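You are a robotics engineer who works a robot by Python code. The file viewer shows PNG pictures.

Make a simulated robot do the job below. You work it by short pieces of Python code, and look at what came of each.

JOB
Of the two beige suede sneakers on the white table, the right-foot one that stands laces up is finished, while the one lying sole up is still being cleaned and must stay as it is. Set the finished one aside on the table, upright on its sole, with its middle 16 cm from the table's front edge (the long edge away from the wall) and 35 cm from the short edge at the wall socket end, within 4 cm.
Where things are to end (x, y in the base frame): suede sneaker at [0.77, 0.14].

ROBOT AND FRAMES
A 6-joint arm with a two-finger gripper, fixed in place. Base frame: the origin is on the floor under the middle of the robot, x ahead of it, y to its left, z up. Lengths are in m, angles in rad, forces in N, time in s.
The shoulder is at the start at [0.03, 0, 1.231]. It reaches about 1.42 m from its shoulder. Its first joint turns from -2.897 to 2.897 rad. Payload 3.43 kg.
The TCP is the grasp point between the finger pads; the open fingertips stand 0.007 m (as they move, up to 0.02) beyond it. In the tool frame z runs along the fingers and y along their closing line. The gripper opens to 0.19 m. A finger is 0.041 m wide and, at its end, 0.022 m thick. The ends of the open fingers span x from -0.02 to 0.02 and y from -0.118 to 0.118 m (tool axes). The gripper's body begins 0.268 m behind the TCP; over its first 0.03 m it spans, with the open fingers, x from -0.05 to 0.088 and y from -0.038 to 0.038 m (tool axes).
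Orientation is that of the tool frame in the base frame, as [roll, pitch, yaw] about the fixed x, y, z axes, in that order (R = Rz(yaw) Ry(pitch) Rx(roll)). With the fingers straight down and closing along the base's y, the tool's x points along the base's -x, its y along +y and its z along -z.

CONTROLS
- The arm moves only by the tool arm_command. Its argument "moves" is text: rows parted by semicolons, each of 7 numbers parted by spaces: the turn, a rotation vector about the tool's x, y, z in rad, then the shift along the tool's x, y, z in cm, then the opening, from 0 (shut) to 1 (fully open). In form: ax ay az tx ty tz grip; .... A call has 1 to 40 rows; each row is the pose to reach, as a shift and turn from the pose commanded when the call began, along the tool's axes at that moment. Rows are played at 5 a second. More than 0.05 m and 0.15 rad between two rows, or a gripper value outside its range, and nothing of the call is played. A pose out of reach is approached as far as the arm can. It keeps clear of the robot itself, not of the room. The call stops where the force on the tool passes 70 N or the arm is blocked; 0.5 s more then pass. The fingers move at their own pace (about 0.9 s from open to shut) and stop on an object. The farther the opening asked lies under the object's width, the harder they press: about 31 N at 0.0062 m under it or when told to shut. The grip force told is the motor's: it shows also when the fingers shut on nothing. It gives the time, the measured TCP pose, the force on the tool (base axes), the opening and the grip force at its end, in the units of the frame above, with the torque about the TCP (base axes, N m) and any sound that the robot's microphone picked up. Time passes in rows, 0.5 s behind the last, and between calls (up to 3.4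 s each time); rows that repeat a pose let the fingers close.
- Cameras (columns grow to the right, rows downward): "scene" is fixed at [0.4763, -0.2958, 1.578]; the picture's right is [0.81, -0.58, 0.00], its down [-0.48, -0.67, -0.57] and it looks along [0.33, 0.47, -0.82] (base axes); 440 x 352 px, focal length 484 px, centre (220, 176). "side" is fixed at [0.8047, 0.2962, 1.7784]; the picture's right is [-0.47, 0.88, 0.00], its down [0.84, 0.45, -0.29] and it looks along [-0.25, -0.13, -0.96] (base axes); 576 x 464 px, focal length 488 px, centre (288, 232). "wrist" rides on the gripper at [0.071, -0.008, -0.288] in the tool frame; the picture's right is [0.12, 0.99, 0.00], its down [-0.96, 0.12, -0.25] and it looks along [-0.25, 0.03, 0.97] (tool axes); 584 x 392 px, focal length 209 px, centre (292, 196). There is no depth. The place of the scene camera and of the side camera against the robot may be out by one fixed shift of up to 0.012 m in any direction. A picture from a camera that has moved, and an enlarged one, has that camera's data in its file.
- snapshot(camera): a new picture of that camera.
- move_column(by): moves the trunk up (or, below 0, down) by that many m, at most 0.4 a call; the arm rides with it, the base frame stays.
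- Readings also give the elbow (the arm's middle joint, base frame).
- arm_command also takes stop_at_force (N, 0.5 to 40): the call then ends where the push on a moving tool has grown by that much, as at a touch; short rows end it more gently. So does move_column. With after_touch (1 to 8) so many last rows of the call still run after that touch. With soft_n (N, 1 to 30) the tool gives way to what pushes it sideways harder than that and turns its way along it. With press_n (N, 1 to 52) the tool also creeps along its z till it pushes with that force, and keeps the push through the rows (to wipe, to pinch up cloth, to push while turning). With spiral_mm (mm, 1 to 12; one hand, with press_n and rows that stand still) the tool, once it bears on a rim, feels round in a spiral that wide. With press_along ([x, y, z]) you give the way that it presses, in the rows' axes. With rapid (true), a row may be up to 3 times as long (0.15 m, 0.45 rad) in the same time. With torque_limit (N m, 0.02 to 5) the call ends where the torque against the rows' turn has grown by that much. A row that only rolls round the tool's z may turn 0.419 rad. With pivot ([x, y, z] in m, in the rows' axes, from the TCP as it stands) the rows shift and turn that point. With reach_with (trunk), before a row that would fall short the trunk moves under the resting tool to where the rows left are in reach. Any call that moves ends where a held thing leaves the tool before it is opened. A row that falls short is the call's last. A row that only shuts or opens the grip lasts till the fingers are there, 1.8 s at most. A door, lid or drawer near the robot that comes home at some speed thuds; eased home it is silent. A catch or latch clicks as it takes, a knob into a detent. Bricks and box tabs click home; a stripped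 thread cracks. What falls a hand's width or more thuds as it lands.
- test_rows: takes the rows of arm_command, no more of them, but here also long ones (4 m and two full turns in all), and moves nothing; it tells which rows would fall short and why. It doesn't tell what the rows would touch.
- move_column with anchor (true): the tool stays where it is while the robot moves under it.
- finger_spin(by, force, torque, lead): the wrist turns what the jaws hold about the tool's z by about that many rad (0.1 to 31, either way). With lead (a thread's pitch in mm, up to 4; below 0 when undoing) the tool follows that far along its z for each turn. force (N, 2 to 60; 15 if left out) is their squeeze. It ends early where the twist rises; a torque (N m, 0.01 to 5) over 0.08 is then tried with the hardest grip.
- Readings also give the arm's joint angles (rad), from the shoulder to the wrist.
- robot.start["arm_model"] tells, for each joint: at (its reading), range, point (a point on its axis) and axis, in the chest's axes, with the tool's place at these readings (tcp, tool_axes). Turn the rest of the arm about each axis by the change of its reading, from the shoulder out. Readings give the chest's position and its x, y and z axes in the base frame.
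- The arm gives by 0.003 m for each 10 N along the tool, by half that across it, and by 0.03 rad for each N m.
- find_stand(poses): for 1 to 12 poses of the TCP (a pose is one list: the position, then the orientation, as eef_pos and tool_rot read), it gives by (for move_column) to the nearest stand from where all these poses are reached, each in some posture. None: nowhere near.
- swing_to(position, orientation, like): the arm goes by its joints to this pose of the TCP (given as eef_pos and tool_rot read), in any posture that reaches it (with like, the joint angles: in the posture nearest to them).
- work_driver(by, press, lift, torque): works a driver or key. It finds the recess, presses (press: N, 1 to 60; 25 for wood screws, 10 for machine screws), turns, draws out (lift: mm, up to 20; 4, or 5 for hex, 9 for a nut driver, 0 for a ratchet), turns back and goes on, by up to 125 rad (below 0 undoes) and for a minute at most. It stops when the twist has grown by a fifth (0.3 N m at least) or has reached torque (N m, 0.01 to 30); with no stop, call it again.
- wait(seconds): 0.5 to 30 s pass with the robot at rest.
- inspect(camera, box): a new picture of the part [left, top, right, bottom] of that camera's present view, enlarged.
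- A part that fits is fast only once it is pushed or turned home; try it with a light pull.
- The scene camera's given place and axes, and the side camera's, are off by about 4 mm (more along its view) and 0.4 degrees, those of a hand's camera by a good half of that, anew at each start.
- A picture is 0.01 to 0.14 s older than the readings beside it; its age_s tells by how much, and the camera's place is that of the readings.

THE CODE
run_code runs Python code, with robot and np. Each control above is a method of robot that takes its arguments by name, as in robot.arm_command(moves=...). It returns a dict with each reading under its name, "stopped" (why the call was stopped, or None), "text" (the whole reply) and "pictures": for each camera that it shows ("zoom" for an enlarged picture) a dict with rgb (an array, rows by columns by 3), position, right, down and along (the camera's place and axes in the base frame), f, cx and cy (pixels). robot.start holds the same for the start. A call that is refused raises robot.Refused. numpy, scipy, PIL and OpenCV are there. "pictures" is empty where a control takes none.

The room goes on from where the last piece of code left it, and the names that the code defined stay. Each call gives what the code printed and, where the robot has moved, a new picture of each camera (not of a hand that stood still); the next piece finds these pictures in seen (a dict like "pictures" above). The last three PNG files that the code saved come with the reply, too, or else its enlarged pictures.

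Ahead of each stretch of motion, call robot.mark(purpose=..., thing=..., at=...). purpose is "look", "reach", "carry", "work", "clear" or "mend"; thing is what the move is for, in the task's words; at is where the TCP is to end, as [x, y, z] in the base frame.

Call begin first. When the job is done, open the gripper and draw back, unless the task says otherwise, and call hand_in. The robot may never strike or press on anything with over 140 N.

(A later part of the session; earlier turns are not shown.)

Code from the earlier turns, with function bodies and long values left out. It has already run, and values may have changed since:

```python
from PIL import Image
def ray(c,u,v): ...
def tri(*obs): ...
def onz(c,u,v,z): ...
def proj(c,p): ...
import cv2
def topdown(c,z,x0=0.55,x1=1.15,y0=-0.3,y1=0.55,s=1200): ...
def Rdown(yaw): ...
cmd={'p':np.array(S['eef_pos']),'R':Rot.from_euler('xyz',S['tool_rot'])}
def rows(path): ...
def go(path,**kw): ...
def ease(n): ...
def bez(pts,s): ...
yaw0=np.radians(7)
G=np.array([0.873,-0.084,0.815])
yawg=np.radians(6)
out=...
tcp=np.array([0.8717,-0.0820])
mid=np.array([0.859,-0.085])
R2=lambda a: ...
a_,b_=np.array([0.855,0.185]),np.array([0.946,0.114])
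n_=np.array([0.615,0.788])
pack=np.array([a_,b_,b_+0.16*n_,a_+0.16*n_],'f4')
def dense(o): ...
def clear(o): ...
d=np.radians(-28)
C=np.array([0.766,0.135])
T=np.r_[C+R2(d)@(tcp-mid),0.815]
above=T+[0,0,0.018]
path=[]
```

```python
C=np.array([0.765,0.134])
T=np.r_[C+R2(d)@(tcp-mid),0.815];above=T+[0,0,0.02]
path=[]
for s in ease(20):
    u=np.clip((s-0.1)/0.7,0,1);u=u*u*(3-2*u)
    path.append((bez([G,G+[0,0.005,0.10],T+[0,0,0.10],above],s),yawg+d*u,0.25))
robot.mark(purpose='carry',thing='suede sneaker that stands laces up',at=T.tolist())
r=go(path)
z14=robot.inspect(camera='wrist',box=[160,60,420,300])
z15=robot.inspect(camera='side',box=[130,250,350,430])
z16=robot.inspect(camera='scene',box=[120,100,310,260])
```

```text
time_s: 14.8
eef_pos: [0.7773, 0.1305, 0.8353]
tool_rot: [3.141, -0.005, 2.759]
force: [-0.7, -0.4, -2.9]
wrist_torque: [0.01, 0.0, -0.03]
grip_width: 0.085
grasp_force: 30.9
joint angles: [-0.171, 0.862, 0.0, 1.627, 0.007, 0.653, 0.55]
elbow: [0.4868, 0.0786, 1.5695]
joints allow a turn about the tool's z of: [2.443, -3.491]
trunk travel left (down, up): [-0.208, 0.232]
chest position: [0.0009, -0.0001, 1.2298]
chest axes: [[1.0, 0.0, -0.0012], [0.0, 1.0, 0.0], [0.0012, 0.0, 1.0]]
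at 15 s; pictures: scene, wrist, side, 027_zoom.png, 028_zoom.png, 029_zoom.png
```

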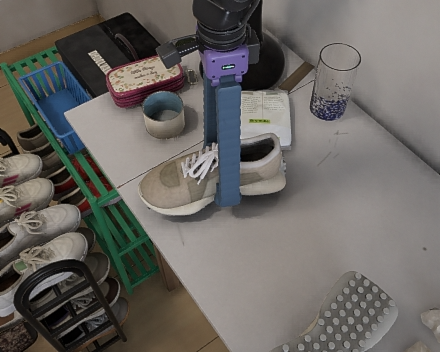

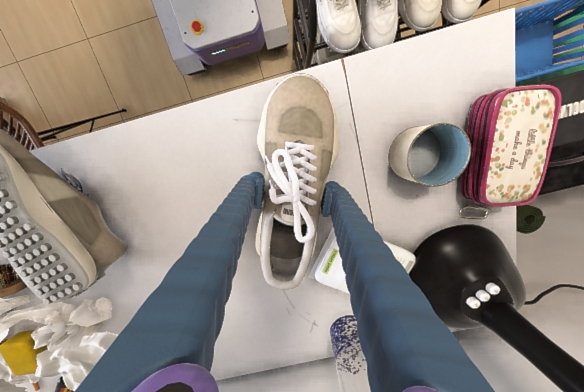

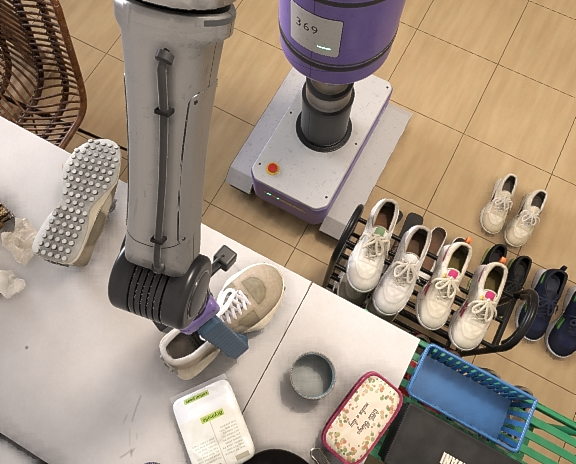

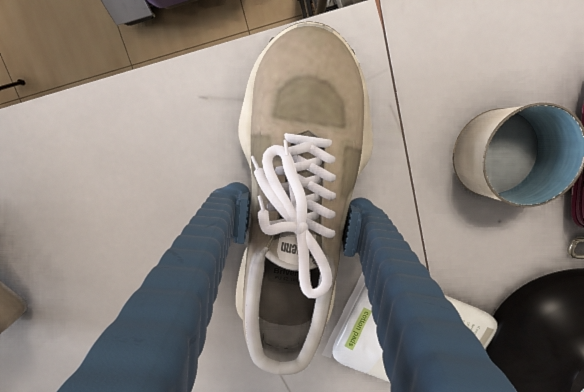

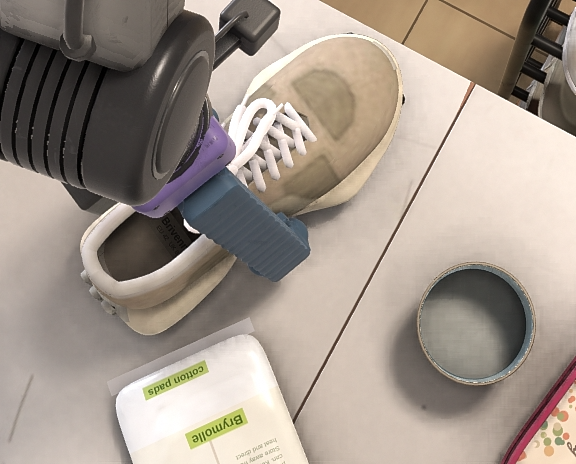

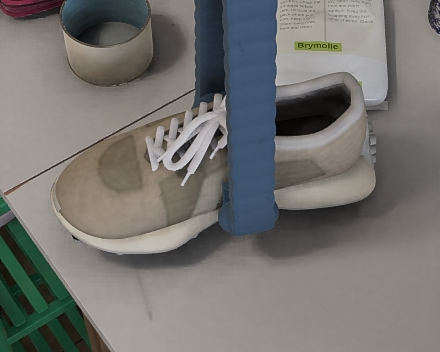

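```python
yawp=yawg+d
path=[(np.r_[T[:2],z],yawp,0.25) for z in (0.831,0.826,0.822,0.819,0.817,0.8155,0.8145)]
r=go(path,stop_at_force=4)
```

```text
time_s: 16.6
eef_pos: [0.7777, 0.1326, 0.8171]
tool_rot: [3.137, -0.001, 2.758]
force: [-1.1, 0.6, -2.1]
wrist_torque: [-0.05, -0.11, -0.05]
grip_width: 0.085
grasp_force: 30.5
joint angles: [-0.173, 0.887, 0.0, 1.634, 0.005, 0.62, 0.552]
elbow: [0.4958, 0.0801, 1.5565]
joints allow a turn about the tool's z of: [2.443, -3.491]
trunk travel left (down, up): [-0.208, 0.232]
chest position: [0.0009, -0.0001, 1.2298]
chest axes: [[1.0, 0.0, -0.0011], [0.0, 1.0, 0.0], [0.0011, 0.0, 1.0]]
at 17 s; pictures: scene, wrist, side
```

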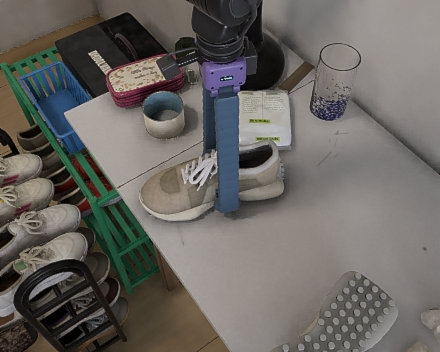

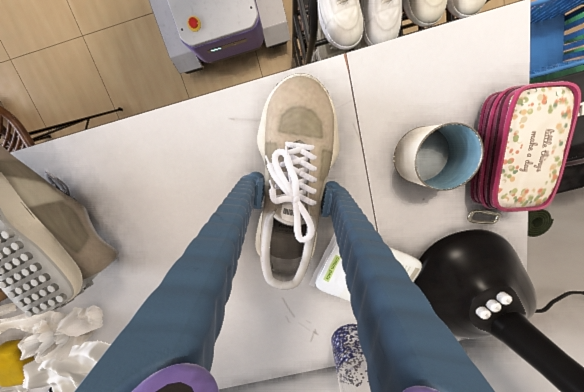

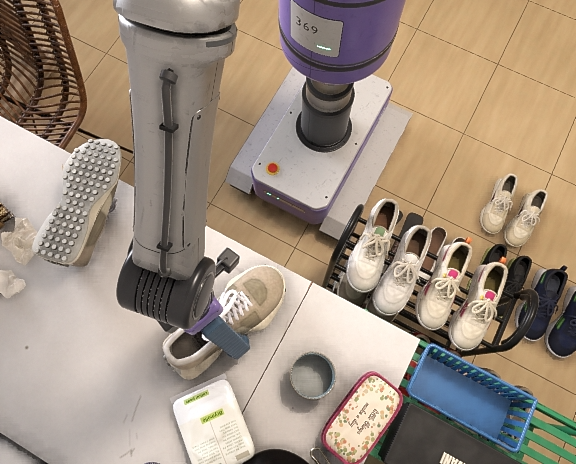

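```python
print(r['stopped'])
low=np.r_[T[:2],0.8128]
up=np.array([0.72,0.08,1.03])
robot.mark(purpose='clear',thing='suede sneaker that stands laces up',at=up.tolist())
path=[(low,yawp,0.25),(low,yawp,0.67)]+[(bez([low,low+[0,0,0.13],low+[0,0,0.19],up],s),yawp,0.67) for s in ease(14)]
print(np.linalg.norm(np.diff([cmd['p']]+[p[0] for p in path],axis=0),axis=1).max())
r=go(path)
z17=robot.inspect(camera='scene',box=[120,100,310,260])
z18=robot.inspect(camera='wrist',box=[200,110,420,300])
z19=robot.inspect(camera='side',box=[130,250,350,430])
```

```text
None
0.027451807204521363
time_s: 20.9
eef_pos: [0.7199, 0.0813, 1.0315]
tool_rot: [3.141, -0.003, 2.757]
force: [0.0, -0.2, -0.8]
wrist_torque: [-0.01, -0.05, -0.01]
grip_width: 0.1272
grasp_force: 0.0
joint angles: [-0.117, 0.553, 0.0, 1.724, 0.002, 0.864, 0.497]
elbow: [0.3651, 0.0391, 1.6943]
joints allow a turn about the tool's z of: [2.443, -3.491]
trunk travel left (down, up): [-0.208, 0.232]
chest position: [0.0005, -0.0001, 1.2298]
chest axes: [[1.0, 0.0, -0.0008], [0.0, 1.0, 0.0], [0.0008, 0.0, 1.0]]
at 21 s; pictures: scene, wrist, side, 034_zoom.png, 035_zoom.png, 036_zoom.png
```

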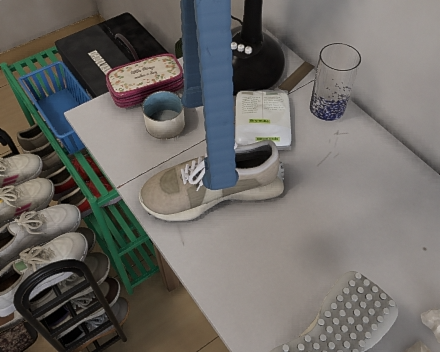

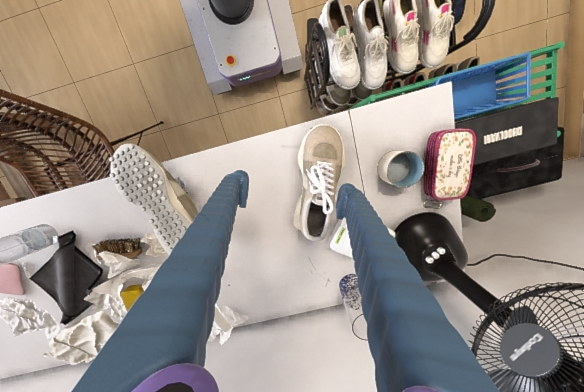

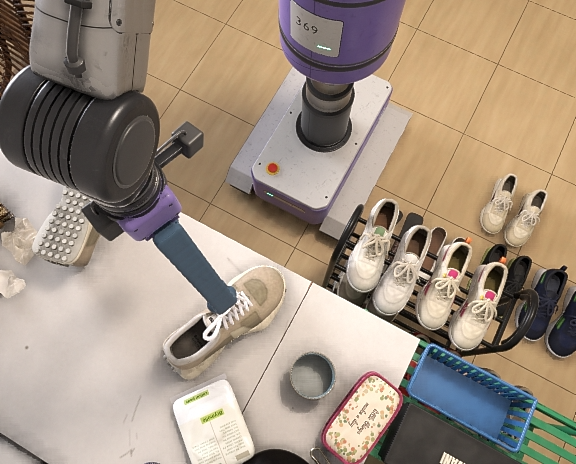

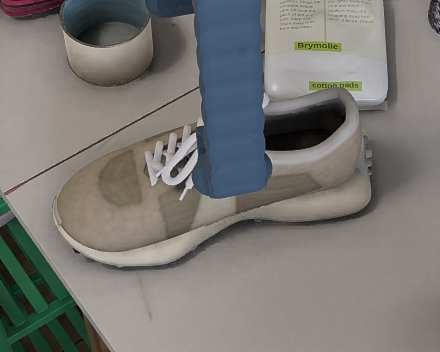

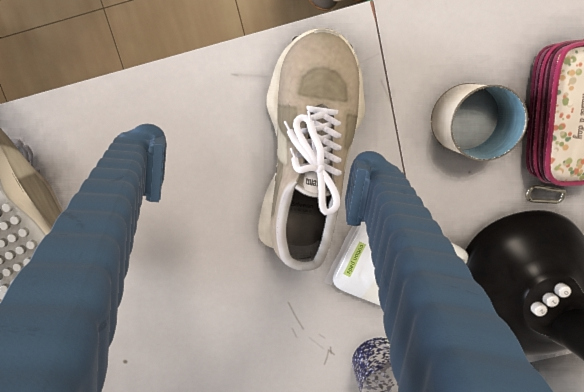

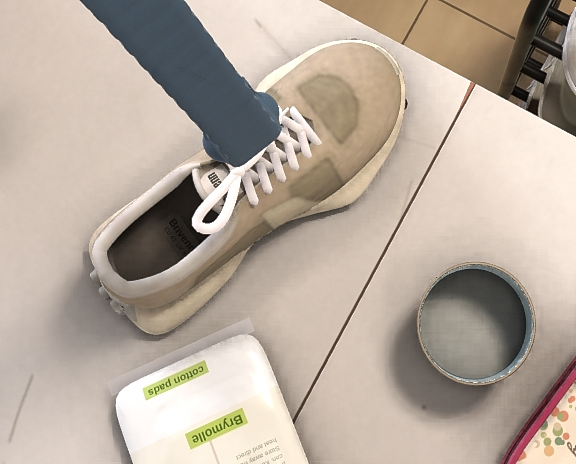

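```python
A,B,Cc=[z['pictures']['zoom'] for z in (z17,z18,z19)]
toe=tri((A,56,207),(B,321,30),(Cc,380,47));heel=tri((A,353,112),(B,298,265),(Cc,104,276))
print(toe,heel)
hs=onz(Cc,104,296,0.81);m=(toe[0]+hs)/2;print(hs,m,'from front',m[0]-0.614,'from short edge',0.493-m[1])
Image.fromarray(topdown(seen['side'],0.795)).save('final.png')
```

```text
(array([0.6336, 0.1772, 0.8372]), [0.0021, 0.0027, 0.0008]) (array([0.8746, 0.0904, 0.8728]), [0.0034, 0.004, 0.0006])
[0.8923 0.0836 0.81  ] [0.76295 0.1304  0.8236 ] from front 0.14895000000000003 from short edge 0.36260000000000003
at 21 s; pictures: final.png
```

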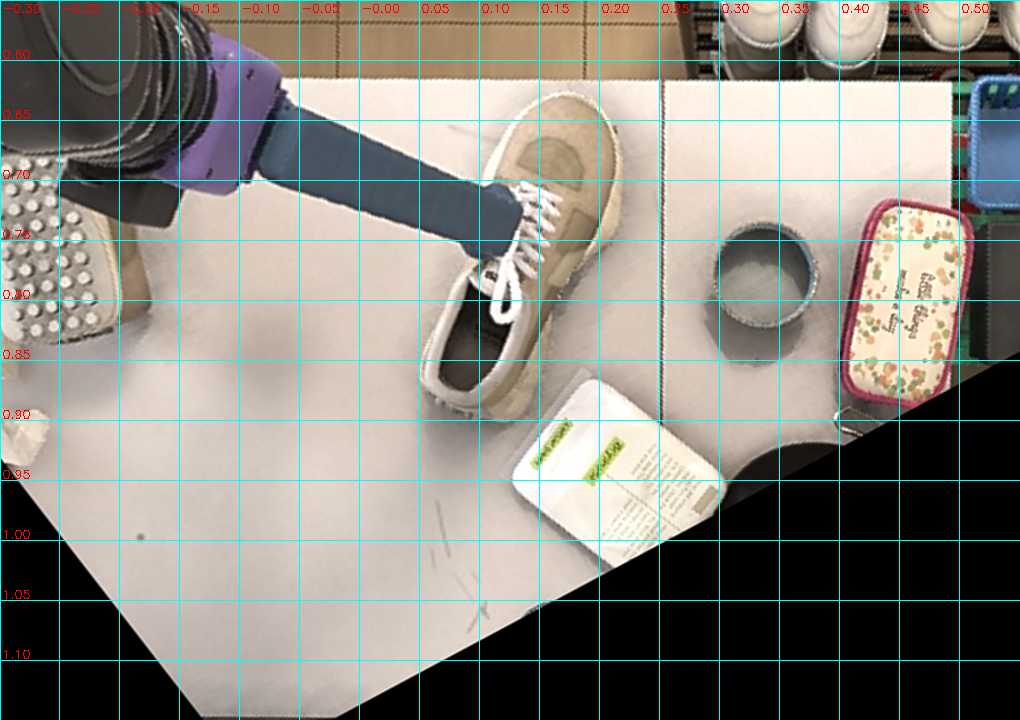

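Request:
hand_in()

```text
Handed in.
```

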